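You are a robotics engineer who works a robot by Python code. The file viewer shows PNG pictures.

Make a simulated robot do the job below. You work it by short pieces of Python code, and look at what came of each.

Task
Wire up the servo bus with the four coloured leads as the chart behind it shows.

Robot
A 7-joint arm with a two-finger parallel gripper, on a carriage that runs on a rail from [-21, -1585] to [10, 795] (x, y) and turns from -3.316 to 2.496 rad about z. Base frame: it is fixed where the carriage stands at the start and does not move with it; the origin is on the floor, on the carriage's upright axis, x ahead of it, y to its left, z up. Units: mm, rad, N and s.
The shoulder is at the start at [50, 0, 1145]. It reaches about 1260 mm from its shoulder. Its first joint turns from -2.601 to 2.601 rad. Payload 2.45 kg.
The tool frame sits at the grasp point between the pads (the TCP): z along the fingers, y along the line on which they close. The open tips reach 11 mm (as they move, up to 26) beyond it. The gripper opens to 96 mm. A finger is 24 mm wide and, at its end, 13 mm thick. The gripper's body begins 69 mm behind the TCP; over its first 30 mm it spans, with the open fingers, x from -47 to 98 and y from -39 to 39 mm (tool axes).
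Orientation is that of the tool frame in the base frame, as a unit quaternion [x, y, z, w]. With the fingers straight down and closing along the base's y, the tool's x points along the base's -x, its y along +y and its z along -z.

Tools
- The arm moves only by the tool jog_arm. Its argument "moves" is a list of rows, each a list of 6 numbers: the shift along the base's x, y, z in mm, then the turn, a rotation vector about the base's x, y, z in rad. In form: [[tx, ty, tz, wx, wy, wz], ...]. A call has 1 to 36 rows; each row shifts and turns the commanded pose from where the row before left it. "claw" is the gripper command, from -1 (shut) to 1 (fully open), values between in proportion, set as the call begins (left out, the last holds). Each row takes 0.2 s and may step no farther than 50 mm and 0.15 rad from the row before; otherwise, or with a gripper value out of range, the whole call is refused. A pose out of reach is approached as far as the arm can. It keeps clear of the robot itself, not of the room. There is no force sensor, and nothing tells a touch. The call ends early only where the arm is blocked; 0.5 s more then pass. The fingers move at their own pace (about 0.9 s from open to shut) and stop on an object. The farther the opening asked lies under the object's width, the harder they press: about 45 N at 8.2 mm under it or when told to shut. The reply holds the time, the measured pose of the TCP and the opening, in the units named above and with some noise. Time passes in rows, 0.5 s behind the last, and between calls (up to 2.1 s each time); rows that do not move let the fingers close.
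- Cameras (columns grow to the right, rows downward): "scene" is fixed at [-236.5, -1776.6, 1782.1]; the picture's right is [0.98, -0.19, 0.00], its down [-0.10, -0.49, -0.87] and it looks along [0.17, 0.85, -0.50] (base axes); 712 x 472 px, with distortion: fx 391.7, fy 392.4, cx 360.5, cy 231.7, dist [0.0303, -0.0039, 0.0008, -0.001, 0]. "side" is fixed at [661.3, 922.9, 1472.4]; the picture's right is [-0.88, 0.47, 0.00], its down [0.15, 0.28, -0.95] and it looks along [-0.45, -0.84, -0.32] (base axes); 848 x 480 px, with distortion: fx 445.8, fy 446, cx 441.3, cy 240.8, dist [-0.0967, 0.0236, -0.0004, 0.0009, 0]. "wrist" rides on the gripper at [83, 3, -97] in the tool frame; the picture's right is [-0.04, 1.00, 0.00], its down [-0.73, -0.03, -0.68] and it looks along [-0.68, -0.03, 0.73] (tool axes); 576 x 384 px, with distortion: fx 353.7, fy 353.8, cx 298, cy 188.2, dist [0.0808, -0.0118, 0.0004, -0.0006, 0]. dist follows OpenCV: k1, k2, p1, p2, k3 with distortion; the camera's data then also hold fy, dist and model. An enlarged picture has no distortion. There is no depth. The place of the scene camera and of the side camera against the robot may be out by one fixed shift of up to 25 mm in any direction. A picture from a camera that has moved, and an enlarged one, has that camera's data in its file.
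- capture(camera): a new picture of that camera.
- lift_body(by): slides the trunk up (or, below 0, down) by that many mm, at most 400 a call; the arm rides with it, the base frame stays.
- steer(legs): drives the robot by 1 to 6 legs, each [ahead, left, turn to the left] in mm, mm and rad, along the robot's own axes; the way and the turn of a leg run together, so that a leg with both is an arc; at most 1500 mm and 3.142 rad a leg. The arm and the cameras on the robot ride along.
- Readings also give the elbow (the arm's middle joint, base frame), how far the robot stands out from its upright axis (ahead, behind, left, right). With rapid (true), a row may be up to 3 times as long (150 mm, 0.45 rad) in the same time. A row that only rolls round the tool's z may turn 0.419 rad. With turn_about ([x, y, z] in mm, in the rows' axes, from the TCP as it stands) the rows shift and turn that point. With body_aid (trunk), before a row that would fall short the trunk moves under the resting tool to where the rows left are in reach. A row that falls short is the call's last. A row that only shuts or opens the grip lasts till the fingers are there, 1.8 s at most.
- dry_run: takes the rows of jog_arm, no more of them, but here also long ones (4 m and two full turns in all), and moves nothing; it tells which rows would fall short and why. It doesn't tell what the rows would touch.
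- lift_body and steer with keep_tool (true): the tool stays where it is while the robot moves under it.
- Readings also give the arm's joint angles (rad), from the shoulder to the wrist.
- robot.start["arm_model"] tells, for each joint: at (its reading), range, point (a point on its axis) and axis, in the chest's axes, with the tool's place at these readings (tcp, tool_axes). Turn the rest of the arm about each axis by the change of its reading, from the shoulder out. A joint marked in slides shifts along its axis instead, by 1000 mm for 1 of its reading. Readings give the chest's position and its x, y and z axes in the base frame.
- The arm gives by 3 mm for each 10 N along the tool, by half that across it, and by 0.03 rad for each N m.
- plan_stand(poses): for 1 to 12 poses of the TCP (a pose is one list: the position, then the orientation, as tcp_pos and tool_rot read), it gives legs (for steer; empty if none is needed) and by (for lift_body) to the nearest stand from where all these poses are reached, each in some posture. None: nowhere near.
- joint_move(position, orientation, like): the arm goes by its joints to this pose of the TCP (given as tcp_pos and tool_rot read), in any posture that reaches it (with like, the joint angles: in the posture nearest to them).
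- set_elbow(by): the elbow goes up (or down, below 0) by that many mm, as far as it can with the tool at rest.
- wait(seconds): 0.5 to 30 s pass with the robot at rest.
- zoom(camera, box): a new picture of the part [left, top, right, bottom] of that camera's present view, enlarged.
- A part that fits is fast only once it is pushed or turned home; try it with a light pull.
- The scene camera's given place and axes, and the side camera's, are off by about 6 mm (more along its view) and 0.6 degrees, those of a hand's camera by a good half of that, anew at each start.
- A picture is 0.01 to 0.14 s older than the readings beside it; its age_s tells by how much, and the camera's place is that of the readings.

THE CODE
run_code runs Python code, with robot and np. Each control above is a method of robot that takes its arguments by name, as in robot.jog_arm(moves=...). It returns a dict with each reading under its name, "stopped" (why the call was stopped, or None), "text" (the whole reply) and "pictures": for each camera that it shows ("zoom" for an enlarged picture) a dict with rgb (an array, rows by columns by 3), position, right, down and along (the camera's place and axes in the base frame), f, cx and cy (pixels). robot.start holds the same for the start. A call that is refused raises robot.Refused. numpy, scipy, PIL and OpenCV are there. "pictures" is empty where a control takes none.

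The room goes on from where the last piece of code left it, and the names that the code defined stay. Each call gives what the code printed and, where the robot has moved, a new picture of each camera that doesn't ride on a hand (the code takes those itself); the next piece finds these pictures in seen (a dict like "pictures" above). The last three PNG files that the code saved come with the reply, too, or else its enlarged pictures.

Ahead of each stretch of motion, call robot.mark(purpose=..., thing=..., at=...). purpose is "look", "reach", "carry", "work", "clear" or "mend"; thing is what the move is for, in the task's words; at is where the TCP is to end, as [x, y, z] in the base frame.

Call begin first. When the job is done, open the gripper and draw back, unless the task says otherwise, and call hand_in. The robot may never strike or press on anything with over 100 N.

Request:
begin()

```text
The code runs in /workdir/runs/start0.
time: 0.0
tcp_pos: [857.5, -311.1, 1241.4]
tool_rot: [0.0, 1.0, 0.001, 0.0]
gripper_width: 96.1
joint angles: [0.368, 1.916, 0.223, 0.237, 0.0, -1.916, -0.367]
elbow: [769.5, -280.3, 1423.5]
trunk travel left (down, up): [-650.0, 60.0]
robot x, y, heading: [-0.5, 3.9, 0.003]
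stands out: [906.0, 219.0, 1007.0, 1796.0]
chest position: [0.4, -0.2, 1146.0]
chest axes: [[1.0, 0.0, 0.0], [0.0, 1.0, 0.0], [0.0, 0.0, 1.0]]
at 0 s; pictures: scene, side
```

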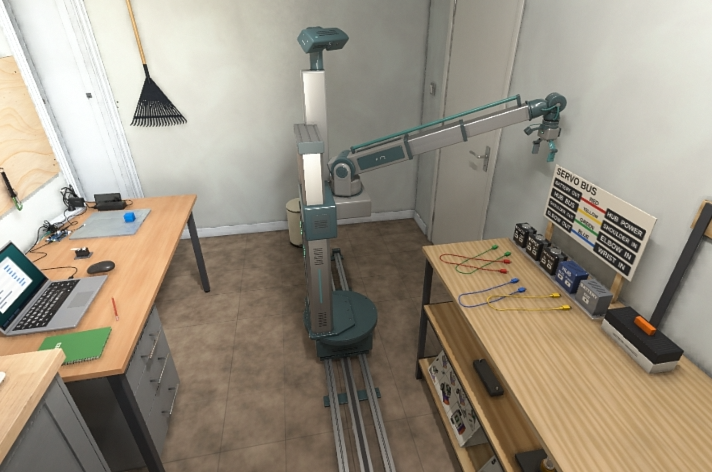

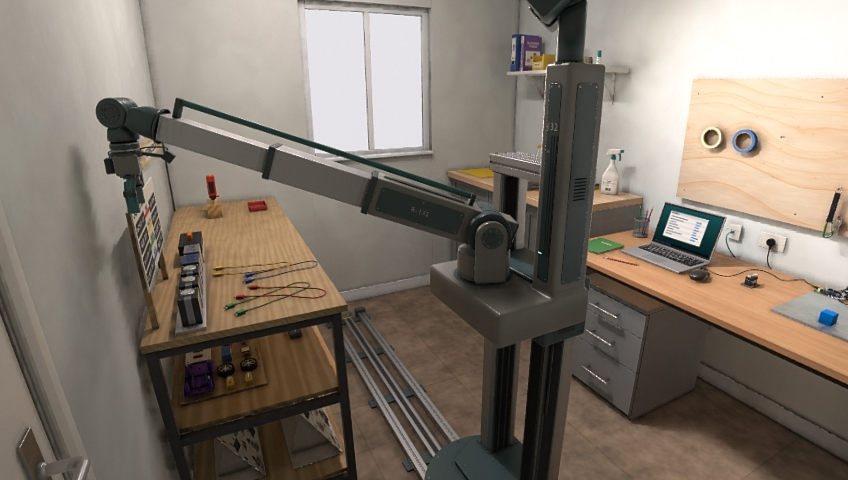

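```python
from PIL import Image
import json
print({k:(v if k not in('pictures',) else list(v.keys())) for k,v in robot.start.items()})
def save(p,name): Image.fromarray(p['rgb']).save(name)
r=robot.zoom(camera='scene',box=[530,155,670,295]); save(r['pictures']['zoom'],'a.png'); print({k:v for k,v in r['pictures']['zoom'].items() if k!='rgb'}, r['pictures']['zoom']['rgb'].shape)
r=robot.zoom(camera='scene',box=[430,210,630,340]); save(r['pictures']['zoom'],'b.png')
r=robot.capture(camera='wrist'); print(r['text']); save(r['pictures']['wrist'],'c.png'); print({k:v for k,v in r['pictures']['wrist'].items() if k!='rgb'})
```

```text
{'stopped': None, 'text': 'time: 0.0\ntcp_pos: [857.5, -311.1, 1241.4]\ntool_rot: [0.0, 1.0, 0.001, 0.0]\ngripper_width: 96.1\njoint angles: [0.368, 1.916, 0.223, 0.237, 0.0, -1.916, -0.367]\nelbow: [769.5, -280.3, 1423.5]\ntrunk travel left (down, up): [-650.0, 60.0]\nrobot x, y, heading: [-0.5, 3.9, 0.003]\nstands out: [906.0, 219.0, 1007.0, 1796.0]\nchest position: [0.4, -0.2, 1146.0]\nchest axes: [[1.0, 0.0, 0.0], [0.0, 1.0, 0.0], [0.0, 0.0, 1.0]]', 'time': 0.0, 'tcp_pos': [857.5, -311.1, 1241.4], 'tool_rot': [0.0, 1.0, 0.001, 0.0], 'gripper_width': 96.1, 'joint angles': [0.368, 1.916, 0.223, 0.237, 0.0, -1.916, -0.367], 'elbow': [769.5, -280.3, 1423.5], 'trunk travel left (down, up)': [-650.0, 60.0], 'robot x, y, heading': [-0.5, 3.9, 0.003], 'stands out': [906.0, 219.0, 1007.0, 1796.0], 'chest position': [0.4, -0.2, 1146.0], 'chest axes': [[1.0, 0.0, 0.0], [0.0, 1.0, 0.0], [0.0, 0.0, 1.0]], 'pictures': ['scene', 'wrist', 'side'], 'arm_model': {'at': [0.36739, 1.91707, 0.22393, 0.23719, 0.0, -1.91707, -0.36739], 'range': [[-2.56563, 2.56563], [0.66323, 2.40855], [0.0, 0.29671], [0.0, 0.29671], [-2.86234, 2.86234], [-2.00713, 2.00713], [-3.00197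, 3.00197]], 'point': [[50.0, 0.0, -130.0], [50.0, 0.0, 0.0], [545.0, -190.5, 191.4], [770.8, -277.4, 278.6], [770.8, -277.4, 278.6], [858.6, -311.2, 312.6], [858.6, -311.2, 247.6]], 'axis': [[0.0, 0.0, -1.0], [-0.3592, -0.9333, 0.0], [0.8779, -0.3379, 0.3394], [0.8779, -0.3379, 0.3394], [0.8779, -0.3379, 0.3394], [-0.3592, -0.9332, 0.0001], [0.0, -0.0001, -1.0]], 'slides': [False, False, True, True, False, False, False], 'tcp': [858.6, -311.2, 96.0], 'tool_axes': [[-1.0, 0.0001, 0.0], [0.0001, 1.0, -0.0001], [0.0, -0.0001, -1.0]]}}
{'position': array([ -236.5, -1776.6,  1782.1]), 'right': array([ 0.981 , -0.1938,  0.    ]), 'down': array([-0.096 , -0.486 , -0.8686]), 'along': array([ 0.1683,  0.8522, -0.4954]), 'f': 1337.6, 'cx': -452.9, 'cy': 260.2, 'age_s': 0.05} (475, 712, 3)
taken
{'position': array([ 775.1, -307.8, 1338.2]), 'right': array([ 3.990e-02,  9.992e-01, -4.000e-04]), 'down': array([ 0.7334, -0.0291,  0.6792]), 'along': array([ 0.6786, -0.0274, -0.7339]), 'f': 353.7, 'cx': 298.0, 'cy': 188.2, 'fy': 353.8, 'dist': array([ 0.0808, -0.0118,  0.0004, -0.0006,  0.    ]), 'model': 'radial', 'age_s': 0.054}
at 0 s; pictures: a.png, b.png, c.png
```

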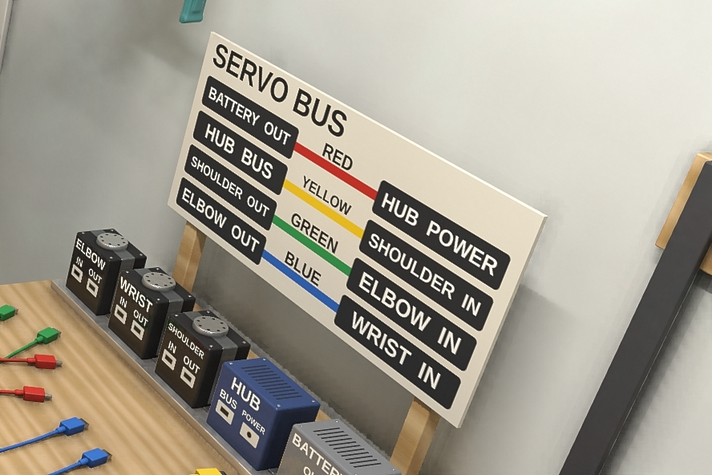

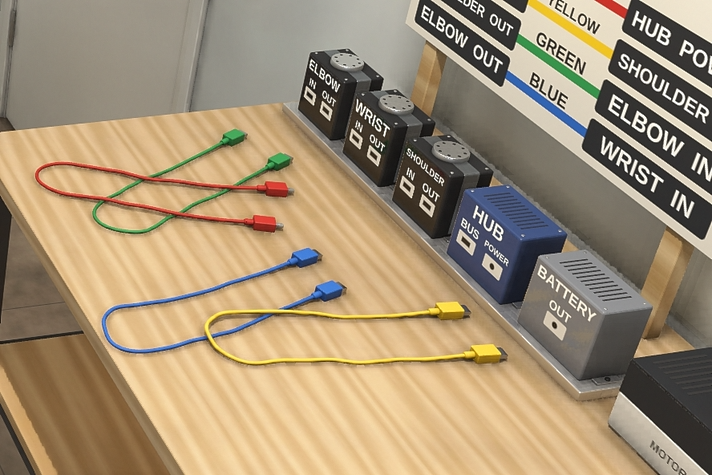

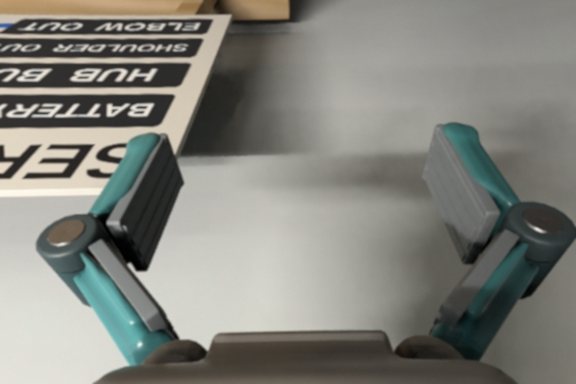

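```python
Z={}
def zm(cam,box,name):
    r=robot.zoom(camera=cam,box=box); p=r['pictures']['zoom']; Z[name]=p; save(p,name+'.png'); print(name,p['rgb'].shape,p['f'],p['cx'],p['cy']); return p
zm('scene',[505,215,625,325],'s1')
zm('scene',[470,235,590,315],'s2')
zm('side',[160,235,340,345],'d1')
```

```text
s1 (475, 712, 3) 1702.5 -525.4 72.1
s2 (475, 712, 3) 2331.7 -646.8 -18.8
d1 (482, 848, 3) 1868.7 1254.2 25.0
at 0 s; pictures: s1.png, s2.png, d1.png
```

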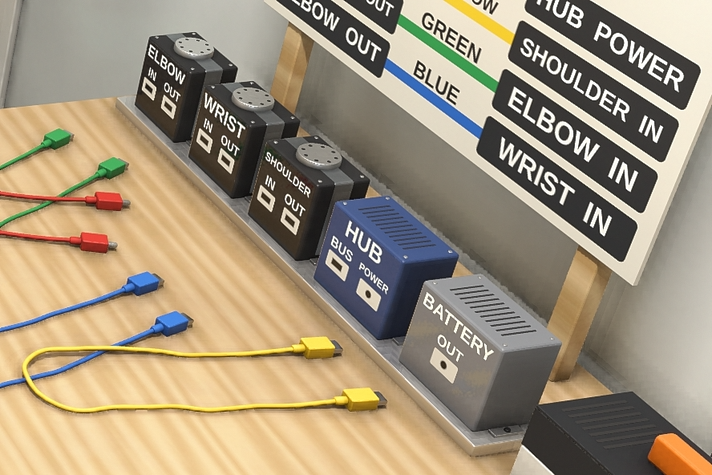

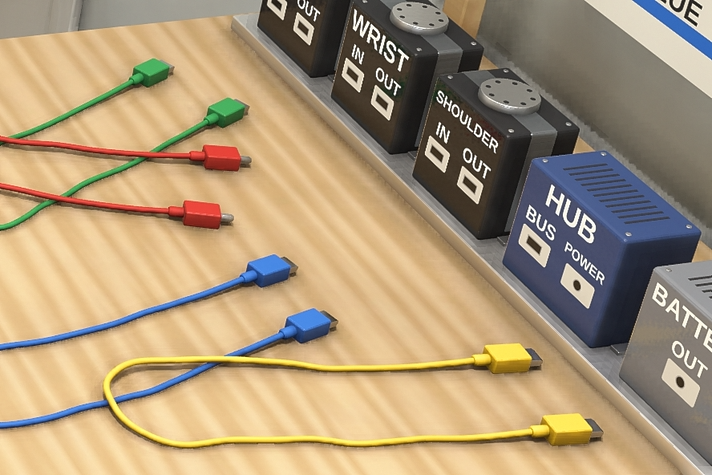

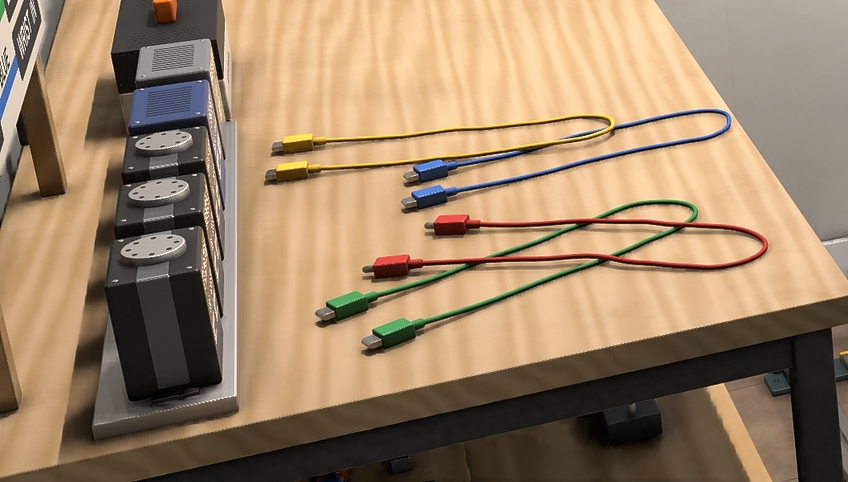

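```python
zm('scene',[510,225,570,265],'s3')
zm('scene',[545,262,605,302],'s4')
zm('side',[205,255,285,320],'d2')
```

```text
s3 (475, 712, 3) 4668.2 -1772.0 80.3
s4 (475, 712, 3) 4668.2 -2180.1 -355.1
d2 (482, 848, 3) 3190.5 1863.3 -103.0
at 0 s; pictures: s3.png, s4.png, d2.png
```

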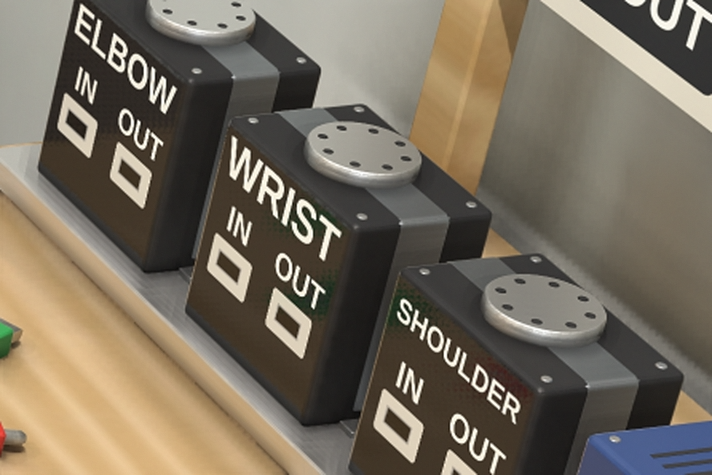

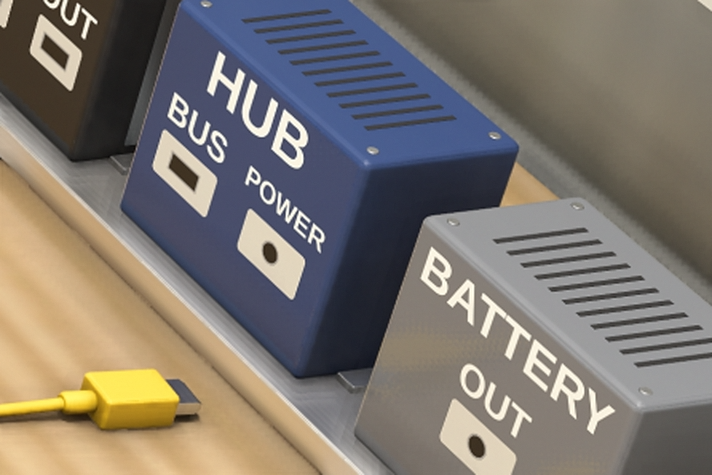

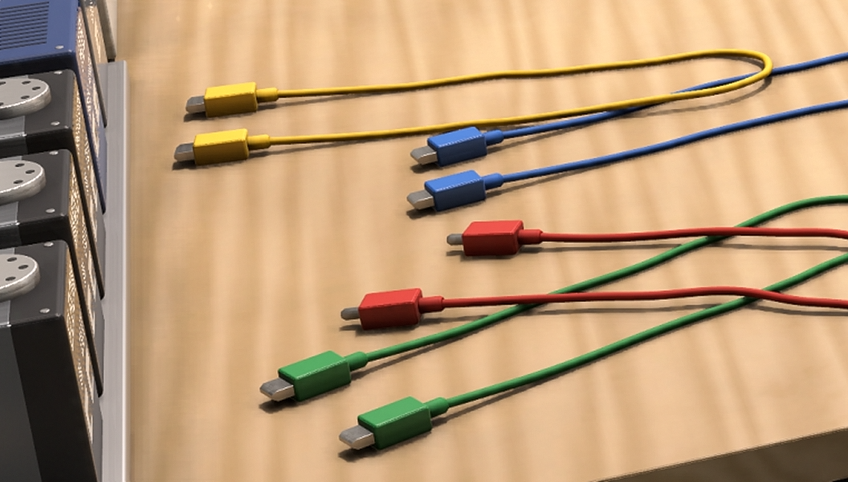

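```python
import cv2
from scipy.spatial.transform import Rotation as Rot
np.set_printoptions(precision=2,suppress=True,linewidth=160)
def ray(p,u,v):
    if 'dist' in p and p['dist'] is not None:
        K=np.array([[p['f'],0,p['cx']],[0,p.get('fy',p['f']),p['cy']],[0,0,1]])
        x,y=cv2.undistortPoints(np.array([[[u,v]]],float),K,np.array(p['dist'],float))[0,0]
    else: x,y=(u-p['cx'])/p['f'],(v-p['cy'])/p['f']
    d=np.array(p['right'])*x+np.array(p['down'])*y+np.array(p['along'])
    return np.array(p['position'],float),d/np.linalg.norm(d)
def tri(*rays):
    A=np.zeros((3,3));b=np.zeros(3)
    for o,d in rays:
        M=np.eye(3)-np.outer(d,d);A+=M;b+=M@o
    X=np.linalg.solve(A,b)
    return X,[float(np.linalg.norm(np.cross(X-o,d))) for o,d in rays]
def proj(p,X):
    X=np.atleast_2d(np.array(X,float))-p['position']
    c=np.stack([X@p['right'],X@p['down'],X@p['along']],1)
    K=np.array([[p['f'],0,p['cx']],[0,p.get('fy',p['f']),p['cy']],[0,0,1]])
    d=np.array(p['dist'],float) if 'dist' in p else np.zeros(5)
    return cv2.projectPoints(c,np.zeros(3),np.zeros(3),K,d)[0][:,0]
def hit(p,u,v,ax,val):
    o,d=ray(p,u,v); return o+d*(val-o[ax])/d[ax]
P=dict(gA=((152,70),(395,415)),gB=((227,108),(314,368)),rA=((222,153),(390,301)),rB=((202,210),(493,231)),bA=((269,265),(455,184)),bB=((308,321),(457,140)),yA=((507,353),(221,140)),yB=((567,424),(231,92)))
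for k,(a,b) in P.items(): print(k,*tri(ray(Z['s2'],*a),ray(Z['d2'],*b)))
for k,a,b in [('elbow disc',(194,46),(153,246)),('wrist disc',(253,96),(158,189)),('sh disc',(318,153),(163,139)),('elbow top front +y corner',(147,35),(201,272)),('base corner front +y top',(116,97),(237,396)),('batt front -y top',(507,349),(212,40))]:
    print(k,*tri(ray(Z['s1'],*a),ray(Z['d1'],*b)))
```

```text
gA [ 643.32 -419.83  845.92] [5.541621376720553, 5.541621376720247]
gB [ 670.43 -481.37  846.9 ] [5.810814028179152, 5.810814028178797]
rA [ 636.04 -535.73  847.51] [5.7593179281677385, 5.759317928167551]
rB [ 587.04 -596.4   846.8 ] [6.030572640728555, 6.030572640728837]
bA [ 597.67 -664.05  847.31] [6.670606764791805, 6.670606764792009]
bB [ 590.98 -723.41  847.07] [6.5483152266729725, 6.5483152266732905]
yA [ 695.53 -778.85  847.8 ] [6.501183863421053, 6.501183863420878]
yB [ 688.48 -847.3   848.27] [6.851073478096224, 6.851073478096186]
elbow disc [ 777.02 -421.78  939.9 ] [4.779386004351396, 4.779386004351521]
wrist disc [ 775.83 -526.32  940.87] [5.04833783166627, 5.048337831666245]
sh disc [ 773.97 -631.53  941.26] [4.889665139833371, 4.889665139833628]
elbow top front +y corner [ 750.26 -379.28  932.94] [5.015545325551432, 5.015545325551457]
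base corner front +y top [ 742.67 -360.63  848.31] [4.890061393101441, 4.89006139310135]
batt front -y top [ 744.43 -908.74  934.55] [9.431330007933084, 9.431330007932955]
at 0 s; pictures: none, as the robot has not moved
```

```python
S=dict(eIN=('s3',(77,125)),eOUT=('s3',(130,179)),wIN=('s3',(229,268)),wOUT=('s3',(288,322)),sIN=('s3',(398,425)),sOUT=('s4',(56,51)),hBUS=('s4',(184,171)),hPOW=('s4',(270,253)),bOUT=('s4',(478,445)))
for k,(n,uv) in S.items(): print(k,hit(Z[n],*uv,0,746))
# plug yellow A top corners
for uv in [(84,372),(157,370),(180,400),(101,402),(165,380),(183,380),(200,402)]:
    print(uv,hit(Z['s4'],*uv,2,843))
print('frame', [hit(Z['s4'],*uv,0,746) for uv in [(165,128),(218,178),(206,217),(153,167)]])
print('hole', [hit(Z['s4'],*uv,0,746) for uv in [(174,150),(199,173),(193,193),(169,170)]])
print('frame', [hit(Z['s3'],*uv,0,746) for uv in [(277,286),(311,319),(302,359),(266,325)]])
zm('side',[222,283,262,316],'d3')
zm('scene',[485,238,520,275],'s5')
zm('scene',[505,272,575,317],'s6')
```

```text
eIN [ 746.   -414.41  891.89]
eOUT [ 746.   -452.12  890.22]
wIN [ 746.   -517.55  891.34]
wOUT [ 746.   -554.69  891.64]
sIN [ 746.   -620.59  891.43]
sOUT [ 746.   -658.02  891.47]
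hBUS [ 746.   -726.53  891.19]
hPOW [ 746.   -769.92  890.61]
bOUT [ 746.   -865.85  891.1 ]
(84, 372) [ 700.29 -760.34  843.  ]
(157, 370) [ 723.76 -763.95  843.  ]
(180, 400) [ 721.56 -778.86  843.  ]
(101, 402) [ 696.43 -774.91  843.  ]
(165, 380) [ 723.12 -768.97  843.  ]
(183, 380) [ 728.74 -770.08  843.  ]
(200, 402) [ 727.14 -780.97  843.  ]
frame [array([ 746.  , -713.57,  899.01]), array([ 746.  , -740.83,  898.69]), array([ 746.  , -740.91,  883.39]), array([ 746.  , -713.52,  883.48])]
hole [array([ 746.  , -719.93,  894.8 ]), array([ 746.  , -732.74,  894.85]), array([ 746.  , -732.83,  887.01]), array([ 746.  , -720.38,  887.19])]
frame [array([ 746.  , -544.51,  900.36]), array([ 746.  , -565.69,  899.81]), array([ 746.  , -566.42,  883.59]), array([ 746.  , -544.01,  883.66])]
d3 (482, 848, 3) 6134.3 3230.0 -586.6
s5 (475, 712, 3) 5044.5 -1467.2 -79.7
s6 (475, 712, 3) 4033.9 -1481.2 -403.6
at 0 s; pictures: d3.png, s5.png, s6.png
```

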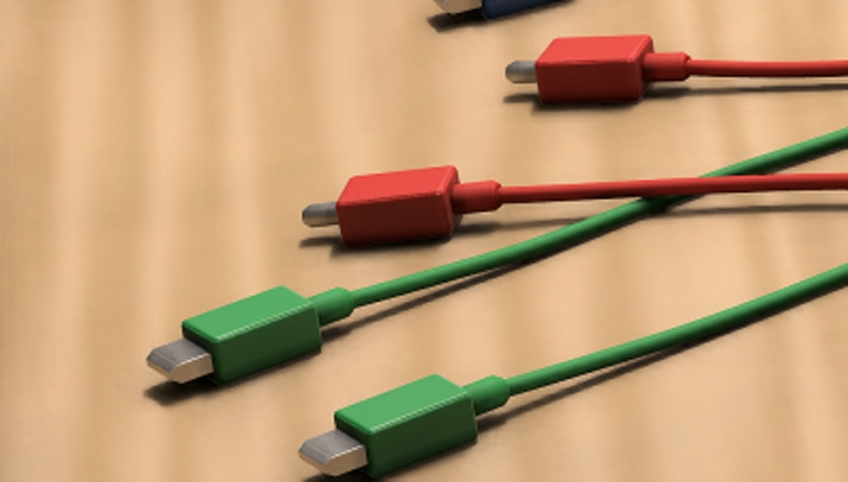

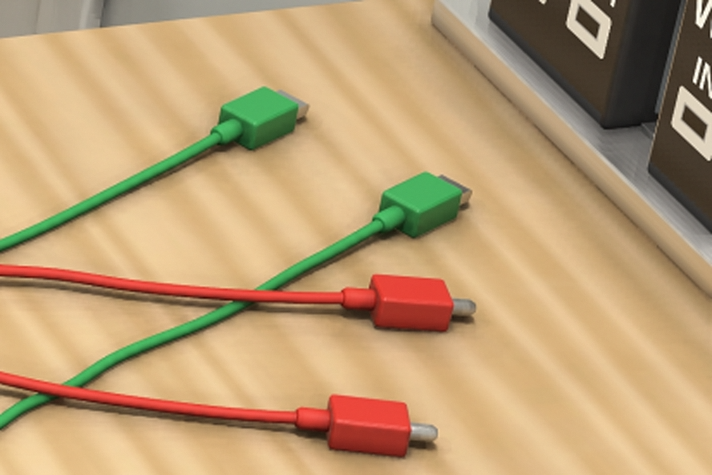

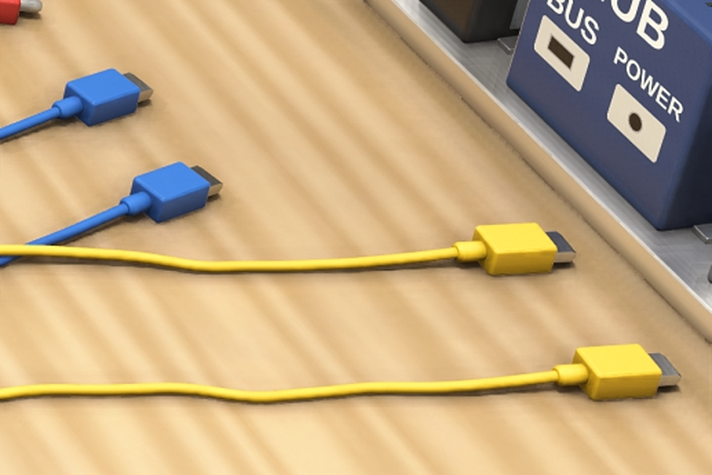

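```python
zm('side',[85,90,205,220],'g1')
zm('scene',[510,90,600,170],'g2')
for i in range(6):
    r=robot.capture(camera='wrist'); p=r['pictures']['wrist']; print(p['position'],p['along'].round(4).tolist(),[k for k in r.keys()])
zm('scene',[430,210,630,340],'b')
cab=dict(red=[(258,187),(200,185),(150,178),(100,168),(55,163),(37,175),(60,193),(110,200),(170,212),(245,222)],
green=[(218,143),(150,178),(105,200),(94,215),(110,229),(135,232),(180,212),(230,188),(262,168)],
blue=[(288,263),(230,283),(160,299),(115,308),(103,325),(125,350),(165,349),(215,335),(270,315),(312,297)],
yellow=[(430,313),(350,316),(290,313),(235,311),(207,325),(220,352),(260,363),(340,360),(400,362),(465,355)])
for k,v in cab.items():
    X=np.array([hit(Z['b'],*uv,2,838) for uv in v]); print(k,X[:,:2].round(0).tolist(),np.linalg.norm(np.diff(X,axis=0),axis=1).sum())
zm('side',[110,160,180,340],'g3')
print('chart top +y',tri(ray(seen['scene'] if 'seen' in globals() and seen else robot.start['pictures']['scene'],557.5,164),ray(robot.start['pictures']['side'],128,212)))
```

```text
g1 (482, 848, 3) 1532.6 1499.1 554.9
g2 (475, 712, 3) 2338.8 -796.4 839.5
[ 775.1 -307.8 1338.2] [0.6786, -0.0274, -0.7339] ['stopped', 'text', 'taken', 'pictures']
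[ 775.1 -307.8 1338.2] [0.6786, -0.0274, -0.7339] ['stopped', 'text', 'taken', 'pictures']
[ 775.1 -307.8 1338.2] [0.6786, -0.0274, -0.7339] ['stopped', 'text', 'taken', 'pictures']
[ 775.1 -307.8 1338.2] [0.6786, -0.0274, -0.7339] ['stopped', 'text', 'taken', 'pictures']
[ 775.1 -307.8 1338.2] [0.6786, -0.0274, -0.7339] ['stopped', 'text', 'taken', 'pictures']
[ 775.1 -307.8 1338.2] [0.6786, -0.0274, -0.7339] ['stopped', 'text', 'taken', 'pictures']
b (475, 712, 3) 1414.1 -250.3 82.0
red [[630.0, -518.0], [564.0, -501.0], [512.0, -475.0], [462.0, -443.0], [412.0, -421.0], [381.0, -442.0], [393.0, -484.0], [446.0, -509.0], [504.0, -546.0], [579.0, -581.0]] 531.0741087914174
green [[630.0, -418.0], [512.0, -475.0], [440.0, -508.0], [415.0, -534.0], [422.0, -564.0], [447.0, -575.0], [515.0, -548.0], [596.0, -513.0], [655.0, -481.0]] 533.699895358248
blue [[588.0, -662.0], [508.0, -682.0], [422.0, -693.0], [368.0, -698.0], [345.0, -722.0], [351.0, -763.0], [391.0, -769.0], [451.0, -759.0], [523.0, -740.0], [582.0, -721.0]] 535.4132208339432
yellow [[689.0, -770.0], [604.0, -758.0], [545.0, -741.0], [490.0, -727.0], [450.0, -743.0], [443.0, -784.0], [475.0, -808.0], [556.0, -819.0], [613.0, -833.0], [683.0, -836.0]] 538.5410720703161
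g3 (482, 848, 3) 1128.2 1210.6 215.7
chart top +y (array([ 876.37, -387.74, 1202.08]), [8.079996154283648, 8.079996154284098])
at 0 s; pictures: g2.png, b.png, g3.png
```

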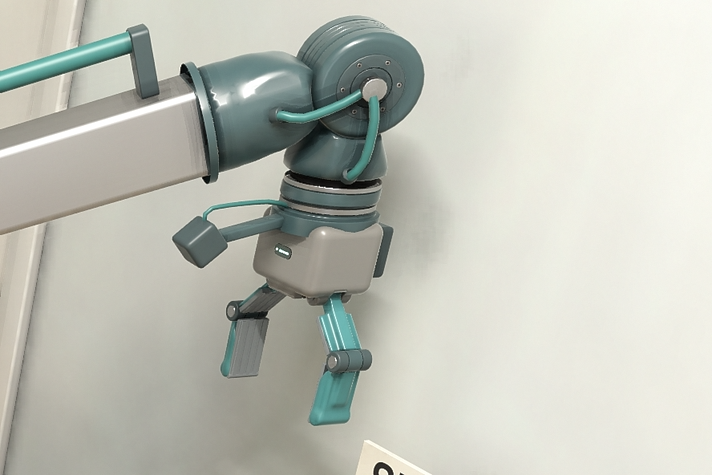

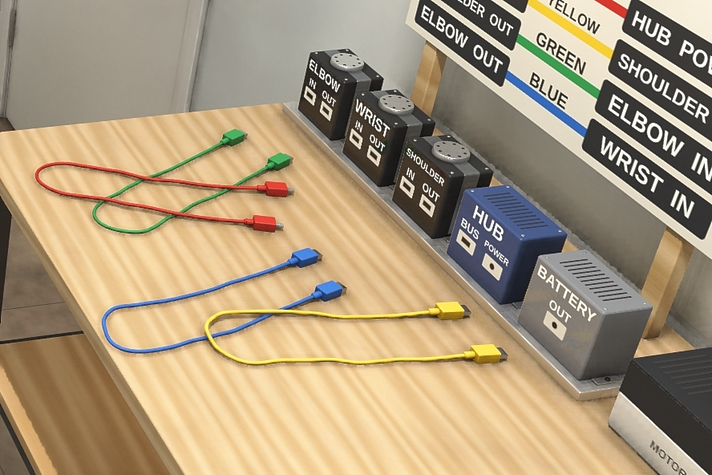

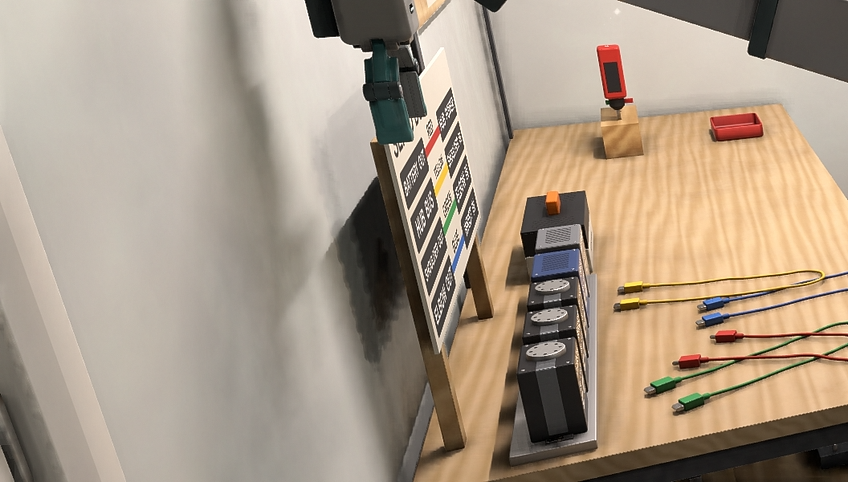

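```python
R0=Rot.from_quat([0,1,0,0])
def Ryaw(a): return Rot.from_rotvec([0,0,a])*R0
cmd=dict(p=np.array(robot.start['tcp_pos'],float),R=Rot.from_quat(robot.start['tool_rot']))
last=dict(r=robot.start)
def yaw_of(q):
    M=Rot.from_quat(q).as_matrix(); return np.arctan2(-M[1,0],-M[0,0])
def show(r):
    last['r']=r
    e=(Rot.from_quat(r['tool_rot'])*cmd['R'].inv()).as_rotvec()
    print('t',r['time'],'tcp',r['tcp_pos'],'cmd',cmd['p'].round(1).tolist(),'rot err',e.round(4).tolist(),'w',r['gripper_width'],'stopped',r['stopped'])
def bez(pts,t):
    pts=[np.array(p,float) for p in pts]
    while len(pts)>1: pts=[a*(1-t)+b*t for a,b in zip(pts[:-1],pts[1:])]
    return pts[0]
def rows_for(pts,R1=None,step=32,turn=(0.0,1.0),n=None,p0=None,Rs=None):
    p0=cmd['p'] if p0 is None else p0; Rs=cmd['R'] if Rs is None else Rs
    pts=[p0]+list(pts); R1=Rs if R1 is None else R1
    T=np.linspace(0,1,400); C=np.array([bez(pts,t) for t in T]); s=np.r_[0,np.cumsum(np.linalg.norm(np.diff(C,axis=0),axis=1))]
    w=(R1*Rs.inv()).as_rotvec()
    if n is None: n=int(max(1,np.ceil(s[-1]/step),np.ceil(np.linalg.norm(w)/0.09/(turn[1]-turn[0]))))
    u=np.linspace(0,1,n+1); u=0.35*u+0.65*(3*u**2-2*u**3)
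    Q=np.stack([np.interp(u*s[-1],s,C[:,k]) for k in range(3)],1) if s[-1]>1e-6 else np.tile(p0,(n+1,1))
    a=np.clip((u-turn[0])/(turn[1]-turn[0]),0,1)
    return [np.r_[Q[i+1]-Q[i],w*(a[i+1]-a[i])].tolist() for i in range(n)]
def run(rows,claw=None):
    kw={} if claw is None else dict(claw=claw)
    r=robot.jog_arm(moves=rows,**kw)
    for m in rows:
        cmd['p']=cmd['p']+np.array(m[:3]); cmd['R']=Rot.from_rotvec(m[3:])*cmd['R']
    show(r); return r
def go(pts,R1=None,claw=None,**k): return run(rows_for(pts,R1,**k),claw)
V={}
def view(name):
    r=robot.capture(camera='wrist'); p=r['pictures']['wrist']; p['tcp']=np.array(last['r']['tcp_pos']); p['q']=np.array(last['r']['tool_rot']); p['cmd']=cmd['p'].copy(); p['cmdR']=cmd['R']; V[name]=p
    Image.fromarray(p['rgb']).resize((1152,768),Image.BICUBIC).save(name+'.png'); return p
robot.mark(purpose='reach',thing='yellow lead',at=[620,-330,1010])
r=go([[680,-311,1220],[620,-330,1010]],R0)
print(r['text'])
view('v1');
```

```text
t 3.0 tcp [622.8, -331.1, 1010.6] cmd [620.0, -330.0, 1010.0] rot err [0.002, 0.0, 0.0] w 96.1 stopped None
time: 3.0
tcp_pos: [622.8, -331.1, 1010.6]
tool_rot: [0.0, 1.0, 0.001, 0.0]
gripper_width: 96.1
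joint angles: [0.524, 1.693, 0.098, 0.11, 0.0, -1.693, -0.524]
elbow: [538.1, -281.6, 1216.1]
joints allow a turn about the tool's z of: [3.491, -2.443]
trunk travel left (down, up): [-650.0, 60.0]
robot x, y, heading: [-0.5, 3.9, 0.003]
stands out: [673.0, 218.0, 1007.0, 1796.0]
chest position: [0.4, -0.2, 1146.0]
chest axes: [[1.0, 0.0, 0.0], [0.0, 1.0, 0.0], [0.0, 0.0, 1.0]]
at 3 s; pictures: scene, side, v1.png
```

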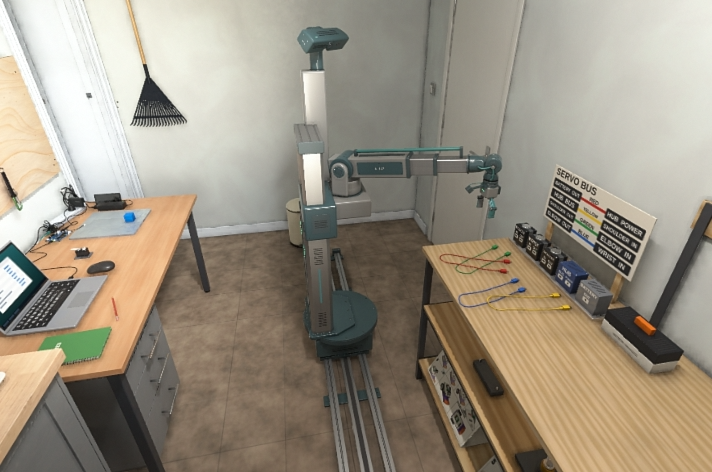

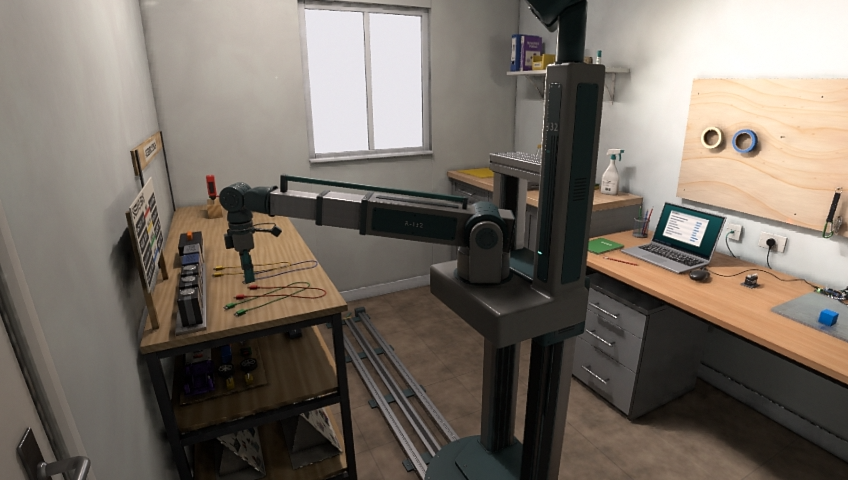

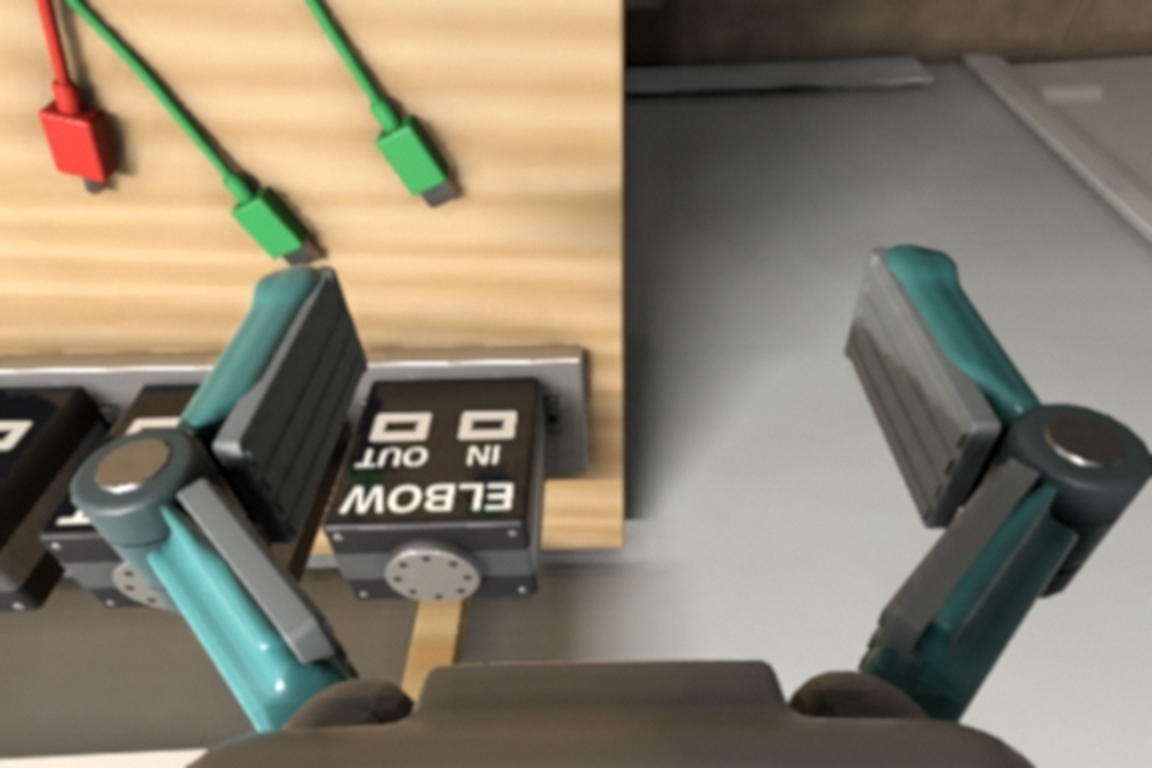

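```python
def hires(name,k=3,box=(0,0,576,384),tile=(144,96)):
    # mosaic of enlarged pictures in one distortion-free pinhole picture
    F=353.7*k; x0,y0,x1,y1=box
    W,H=int((x1-x0)*k),int((y1-y0)*k); cx,cy=(298-x0)*k,(188.2-y0)*k
    acc=np.zeros((H,W,3)); wt=np.zeros((H,W)); pos=[]
    nx=max(1,int(np.ceil((x1-x0)/(tile[0]*0.85)))); ny=max(1,int(np.ceil((y1-y0)/(tile[1]*0.85))))
    for xa in np.linspace(x0,x1-tile[0],nx):
        for ya in np.linspace(y0,y1-tile[1],ny):
            z=robot.zoom(camera='wrist',box=[int(xa),int(ya),int(xa)+tile[0],int(ya)+tile[1]])['pictures']['zoom']
            s=F/z['f']; M=np.array([[s,0,cx-s*z['cx']],[0,s,cy-s*z['cy']]])
            h,w=z['rgb'].shape[:2]; m=np.minimum.outer(np.minimum(np.arange(h),np.arange(h)[::-1]),np.minimum(np.arange(w),np.arange(w)[::-1])).astype(np.float32)
            im=cv2.warpAffine(z['rgb'].astype(np.float32),M,(W,H),flags=cv2.INTER_LINEAR); mm=cv2.warpAffine(m,M,(W,H))
            acc+=im*mm[...,None]; wt+=mm; pos.append(z['position'])
    p=dict(rgb=(acc/np.maximum(wt,1e-6)[...,None]).clip(0,255).astype(np.uint8),f=F,cx=cx,cy=cy,position=np.mean(pos,0),right=z['right'],down=z['down'],along=z['along'],tcp=np.array(last['r']['tcp_pos']),q=np.array(last['r']['tool_rot']),cmd=cmd['p'].copy(),cmdR=cmd['R'])
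    V[name]=p; save(p,name+'.png'); print(name,'cam',p['position'],np.std(pos,0),'zoom f',z['f'],z['cx'],z['cy']); return p
import time; t=time.time()
hires('h1',k=3,box=(0,0,400,330)); print(time.time()-t)
print(V['v1']['position'])
```

```text
h1 cam [ 539.2 -326.1 1106.2] [0. 0. 0.] zoom f 1423.2 168.5 -180.9
14.561731815338135
[ 539.2 -326.1 1106.2]
at 3 s; pictures: h1.png
```

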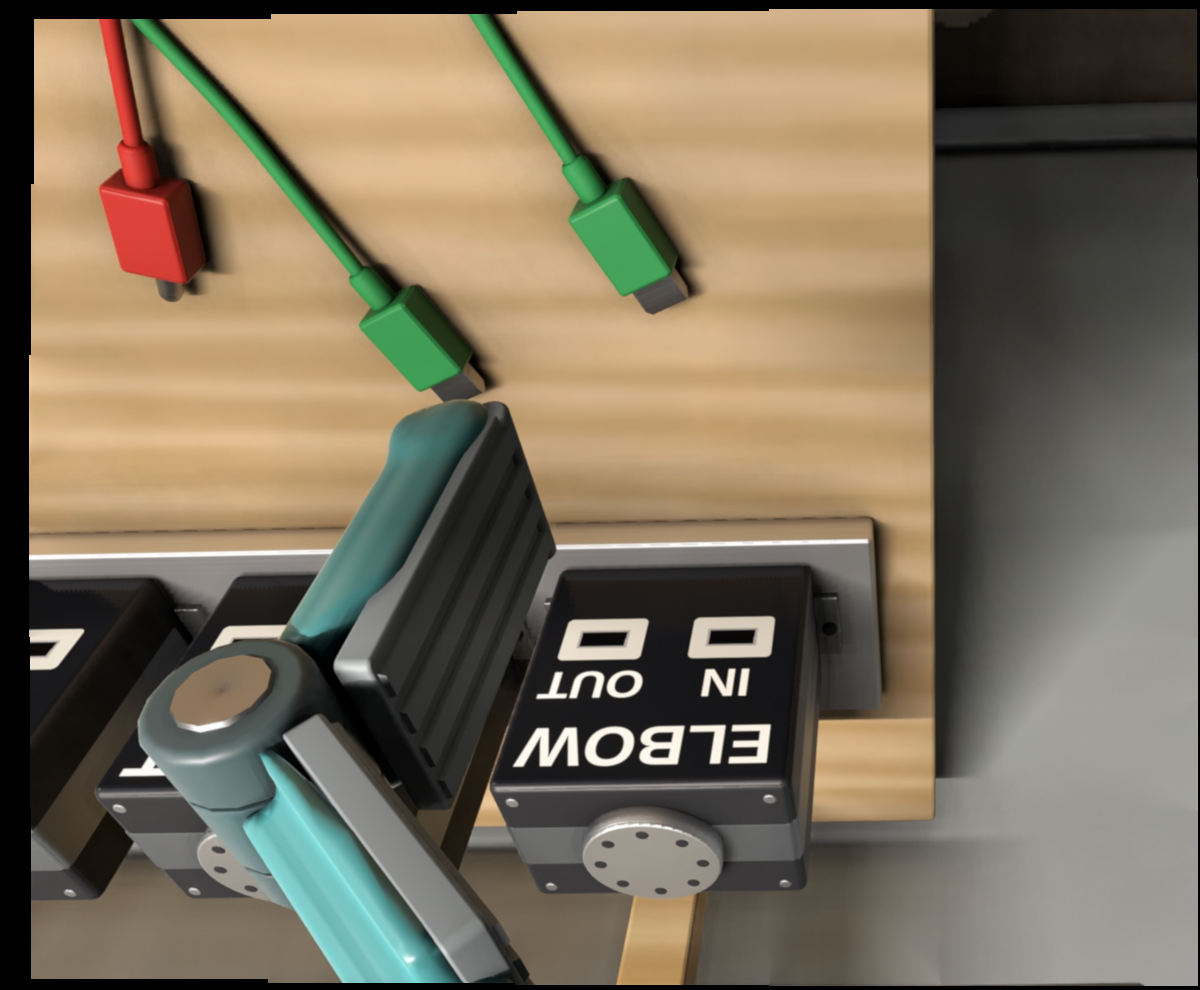

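```python
print(robot.start['pictures']['wrist']['position'])
robot.mark(purpose='reach',thing='yellow lead',at=[617,-570,1010])
r=robot.steer(legs=[[0,-240,0]]); print(r['text']); last['r']=r
cmd['p']=np.array(r['tcp_pos']); cmd['R']=Rot.from_quat(r['tool_rot'])
hires('h2',k=2.5,box=(0,0,576,330));
```

```text
[ 775.1 -307.8 1338.2]
time: 5.0
tcp_pos: [619.4, -565.2, 1010.4]
tool_rot: [0.001, 1.0, 0.001, 0.0]
gripper_width: 96.1
joint angles: [0.524, 1.693, 0.096, 0.108, 0.0, -1.693, -0.524]
elbow: [533.8, -515.7, 1213.1]
trunk travel left (down, up): [-650.0, 60.0]
robot x, y, heading: [-0.6, -235.8, 0.001]
stands out: [673.0, 219.0, 1241.0, 1561.0]
chest position: [-2.5, -234.2, 1145.6]
chest axes: [[1.0, -0.0015, 0.0001], [0.0015, 1.0, 0.0002], [-0.0001, -0.0002, 1.0]]
h2 cam [ 535.  -562.  1105.9] [0. 0. 0.] zoom f 1433.2 -518.3 -177.6
at 5 s; pictures: scene, side, h2.png
```

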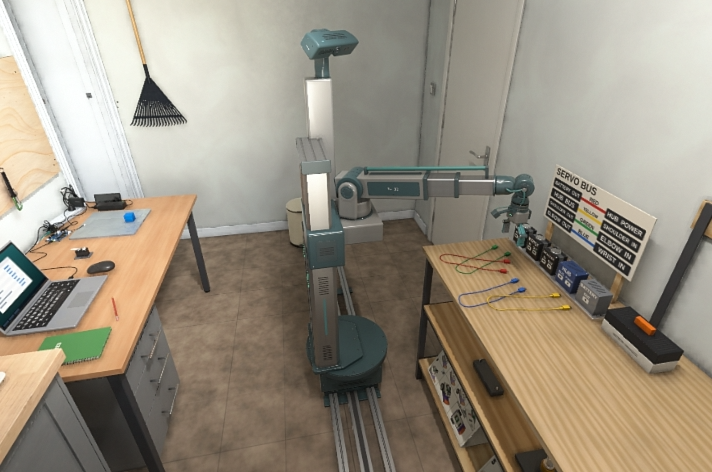

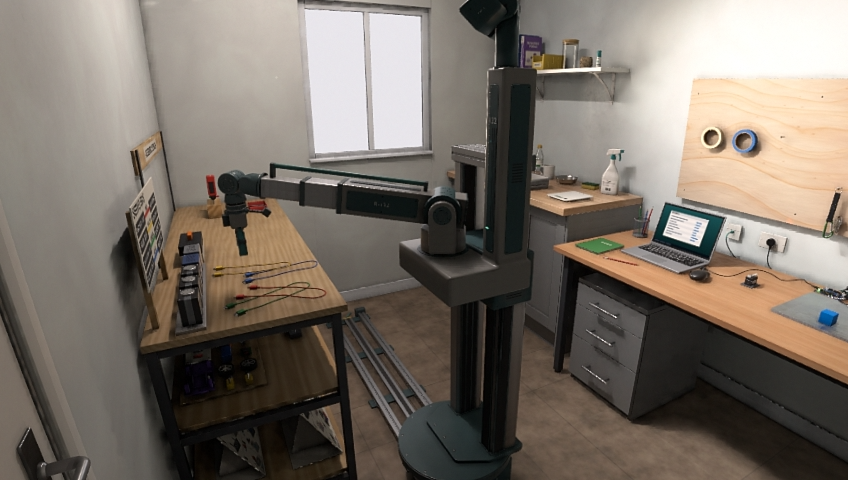

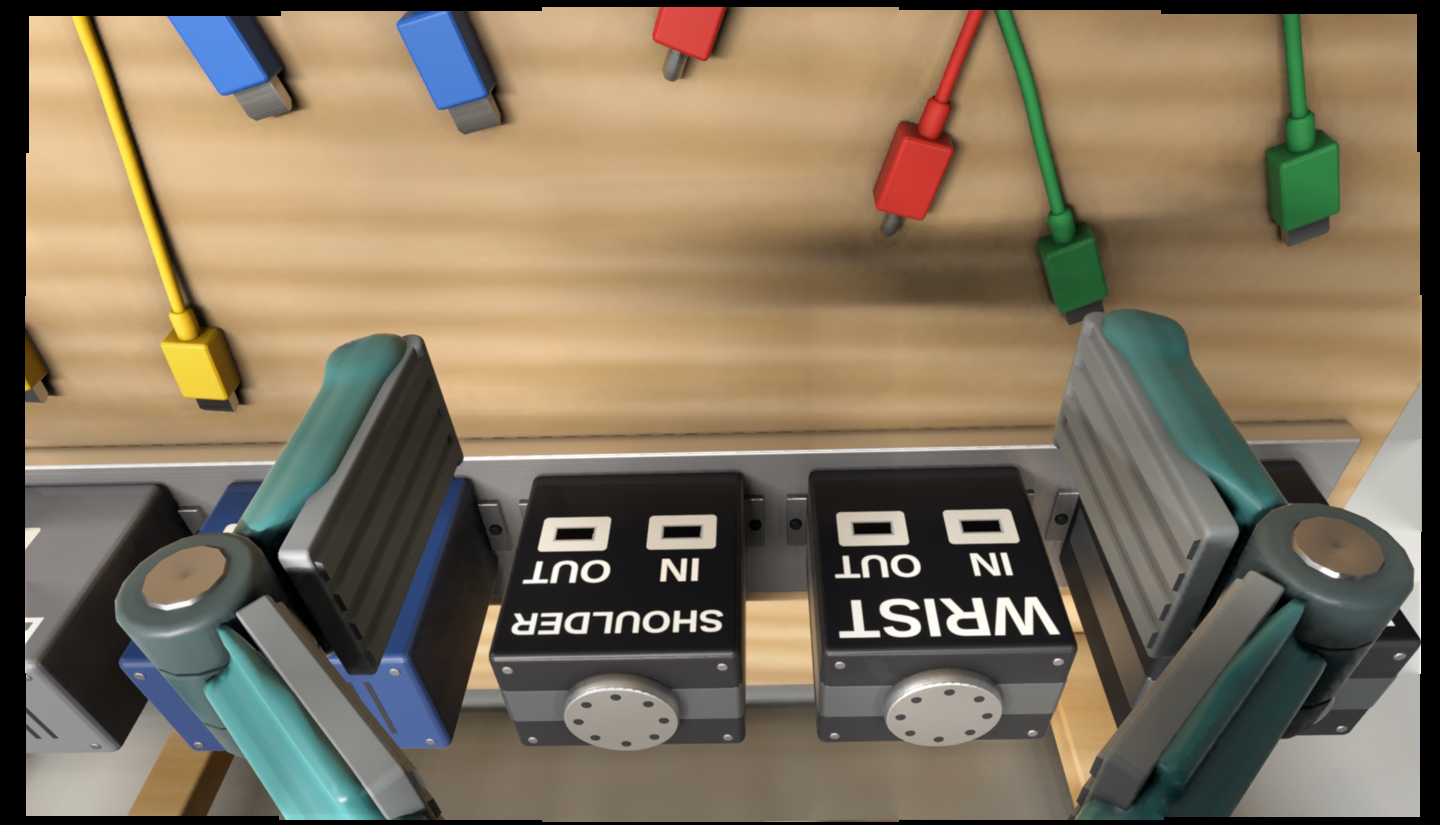

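```python
AM=robot.start['arm_model']
def fk(r):
    q=np.array(r['joint angles']); X=np.array(AM['tcp'],float); M=np.array(AM['tool_axes']).T
    for j in range(6,-1,-1):
        d=q[j]-AM['at'][j]; ax=np.array(AM['axis'][j]); ax/=np.linalg.norm(ax); pt=np.array(AM['point'][j])
        if AM['slides'][j]: X=X+ax*d*1000
        else:
            Rj=Rot.from_rotvec(ax*d).as_matrix(); X=pt+Rj@(X-pt); M=Rj@M
    C=np.array(r['chest axes']).T
    return np.array(r['chest position'])+C@X
print(fk(robot.start),robot.start['tcp_pos'])
print(fk(r),r['tcp_pos'])
print(fk({'joint angles':[0.524, 1.693, 0.098, 0.11, 0.0, -1.693, -0.524],'chest axes':np.eye(3),'chest position':[0.4,-0.2,1146]}))
for n in ['h1','h2']: print(V[n]['right'].round(4).tolist(),V[n]['down'].round(4).tolist(),V[n]['along'].round(4).tolist())
for k,a,b in [('gA top front +y',(661,273),(1339,208)),('gA top front -y',(624,294),(1281,230)),('gA top rear -y',(571,217),(1268,162)),('gA top rear +y',(608,194),(1336,141)),('rA tf -y',(123,268),(879,208)),('rA tf +y',(181,281),(922,218)),('rA tip',(171,297),(887,233)),('plate corner',(868,540),(1360,439)),('wrist screw',(118,807),(839,665)),('wrist screw rear',(194,890),(830,736)),('sh screw rear +y',(69,892),(727,738)),('sIN frame corner',(84,629),(716,514)),('elbow screw',(511,802),(1399,657))]:
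    print(k,*tri(ray(V['h1'],*a),ray(V['h2'],*b)))
```

```text
[ 858.14 -311.63 1240.69] [857.5, -311.1, 1241.4]
[ 617.61 -564.83 1009.92] [619.4, -565.2, 1010.4]
[ 624.43 -331.92 1010.81]
[0.0402, 0.9992, -0.0004] [0.7331, -0.0293, 0.6795] [0.6789, -0.0277, -0.7337]
[0.0419, 0.9991, 0.0006] [0.7343, -0.0312, 0.6782] [0.6776, -0.0279, -0.7349]
gA top front +y [ 664.07 -390.07  859.6 ] [0.616684892544517, 0.6166848925441317]
gA top front -y [ 672.41 -402.05  855.2 ] [0.10183619936137975, 0.10183619936126616]
gA top rear -y [ 652.2  -411.76  851.84] [0.4247555484151321, 0.4247555484148771]
gA top rear +y [ 643.52 -399.02  859.11] [0.49026457841589544, 0.4902645784158469]
rA tf -y [ 658.78 -526.78  857.59] [0.16111636278139488, 0.16111636278137906]
rA tf +y [ 662.61 -513.62  857.84] [0.3103636352254339, 0.31036363522537996]
rA tip [ 670.06 -522.98  852.05] [0.18768425785995918, 0.18768425785981102]
plate corner [ 758.12 -343.17  857.58] [0.2553343360088241, 0.2553343360089712]
wrist screw [ 769.83 -542.11  942.93] [0.04662519057094081, 0.04662519057080545]
wrist screw rear [ 813.67 -543.85  941.86] [0.04653374631306295, 0.0465337463133327]
sh screw rear +y [ 811.61 -579.75  942.91] [0.02116301780240727, 0.021163017802635332]
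sIN frame corner [ 762.51 -581.84  882.45] [0.43686050880522603, 0.436860508805166]
elbow screw [ 719.06 -411.85  979.89] [0.044941279443200366, 0.04494127944326827]
at 5 s; pictures: none, as the robot has not moved
```

```python
print([hit(V['h2'],*uv,2,858) for uv in [(162,340),(206,341),(226,398),(187,399)]])
robot.mark(purpose='reach',thing='yellow lead',at=[615,-760,1010])
r=robot.steer(legs=[[0,-195,0]]); print(r['text']); last['r']=r
print(fk(r))
hires('h3',k=2.5,box=(0,0,576,330));
```

```text
[array([ 695.72, -764.39,  858.  ]), array([ 696.74, -749.82,  858.  ]), array([ 720.82, -753.76,  858.  ]), array([ 720.67, -767.77,  858.  ])]
time: 6.8
tcp_pos: [617.2, -754.9, 1010.2]
tool_rot: [-0.001, 1.0, 0.001, 0.0]
gripper_width: 96.1
joint angles: [0.524, 1.693, 0.096, 0.108, 0.0, -1.693, -0.524]
elbow: [529.4, -702.1, 1216.1]
trunk travel left (down, up): [-650.0, 60.0]
robot x, y, heading: [-4.2, -423.9, 0.003]
stands out: [673.0, 219.0, 1433.0, 1371.0]
chest position: [-5.4, -425.0, 1145.4]
chest axes: [[1.0, 0.0026, 0.0001], [-0.0026, 1.0, 0.0002], [-0.0001, -0.0002, 1.0]]
[ 616.06 -753.09 1009.72]
h3 cam [ 534.1 -749.6 1106.2] [0. 0. 0.] zoom f 1433.2 -518.3 -177.6
at 7 s; pictures: scene, side, h3.png
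```

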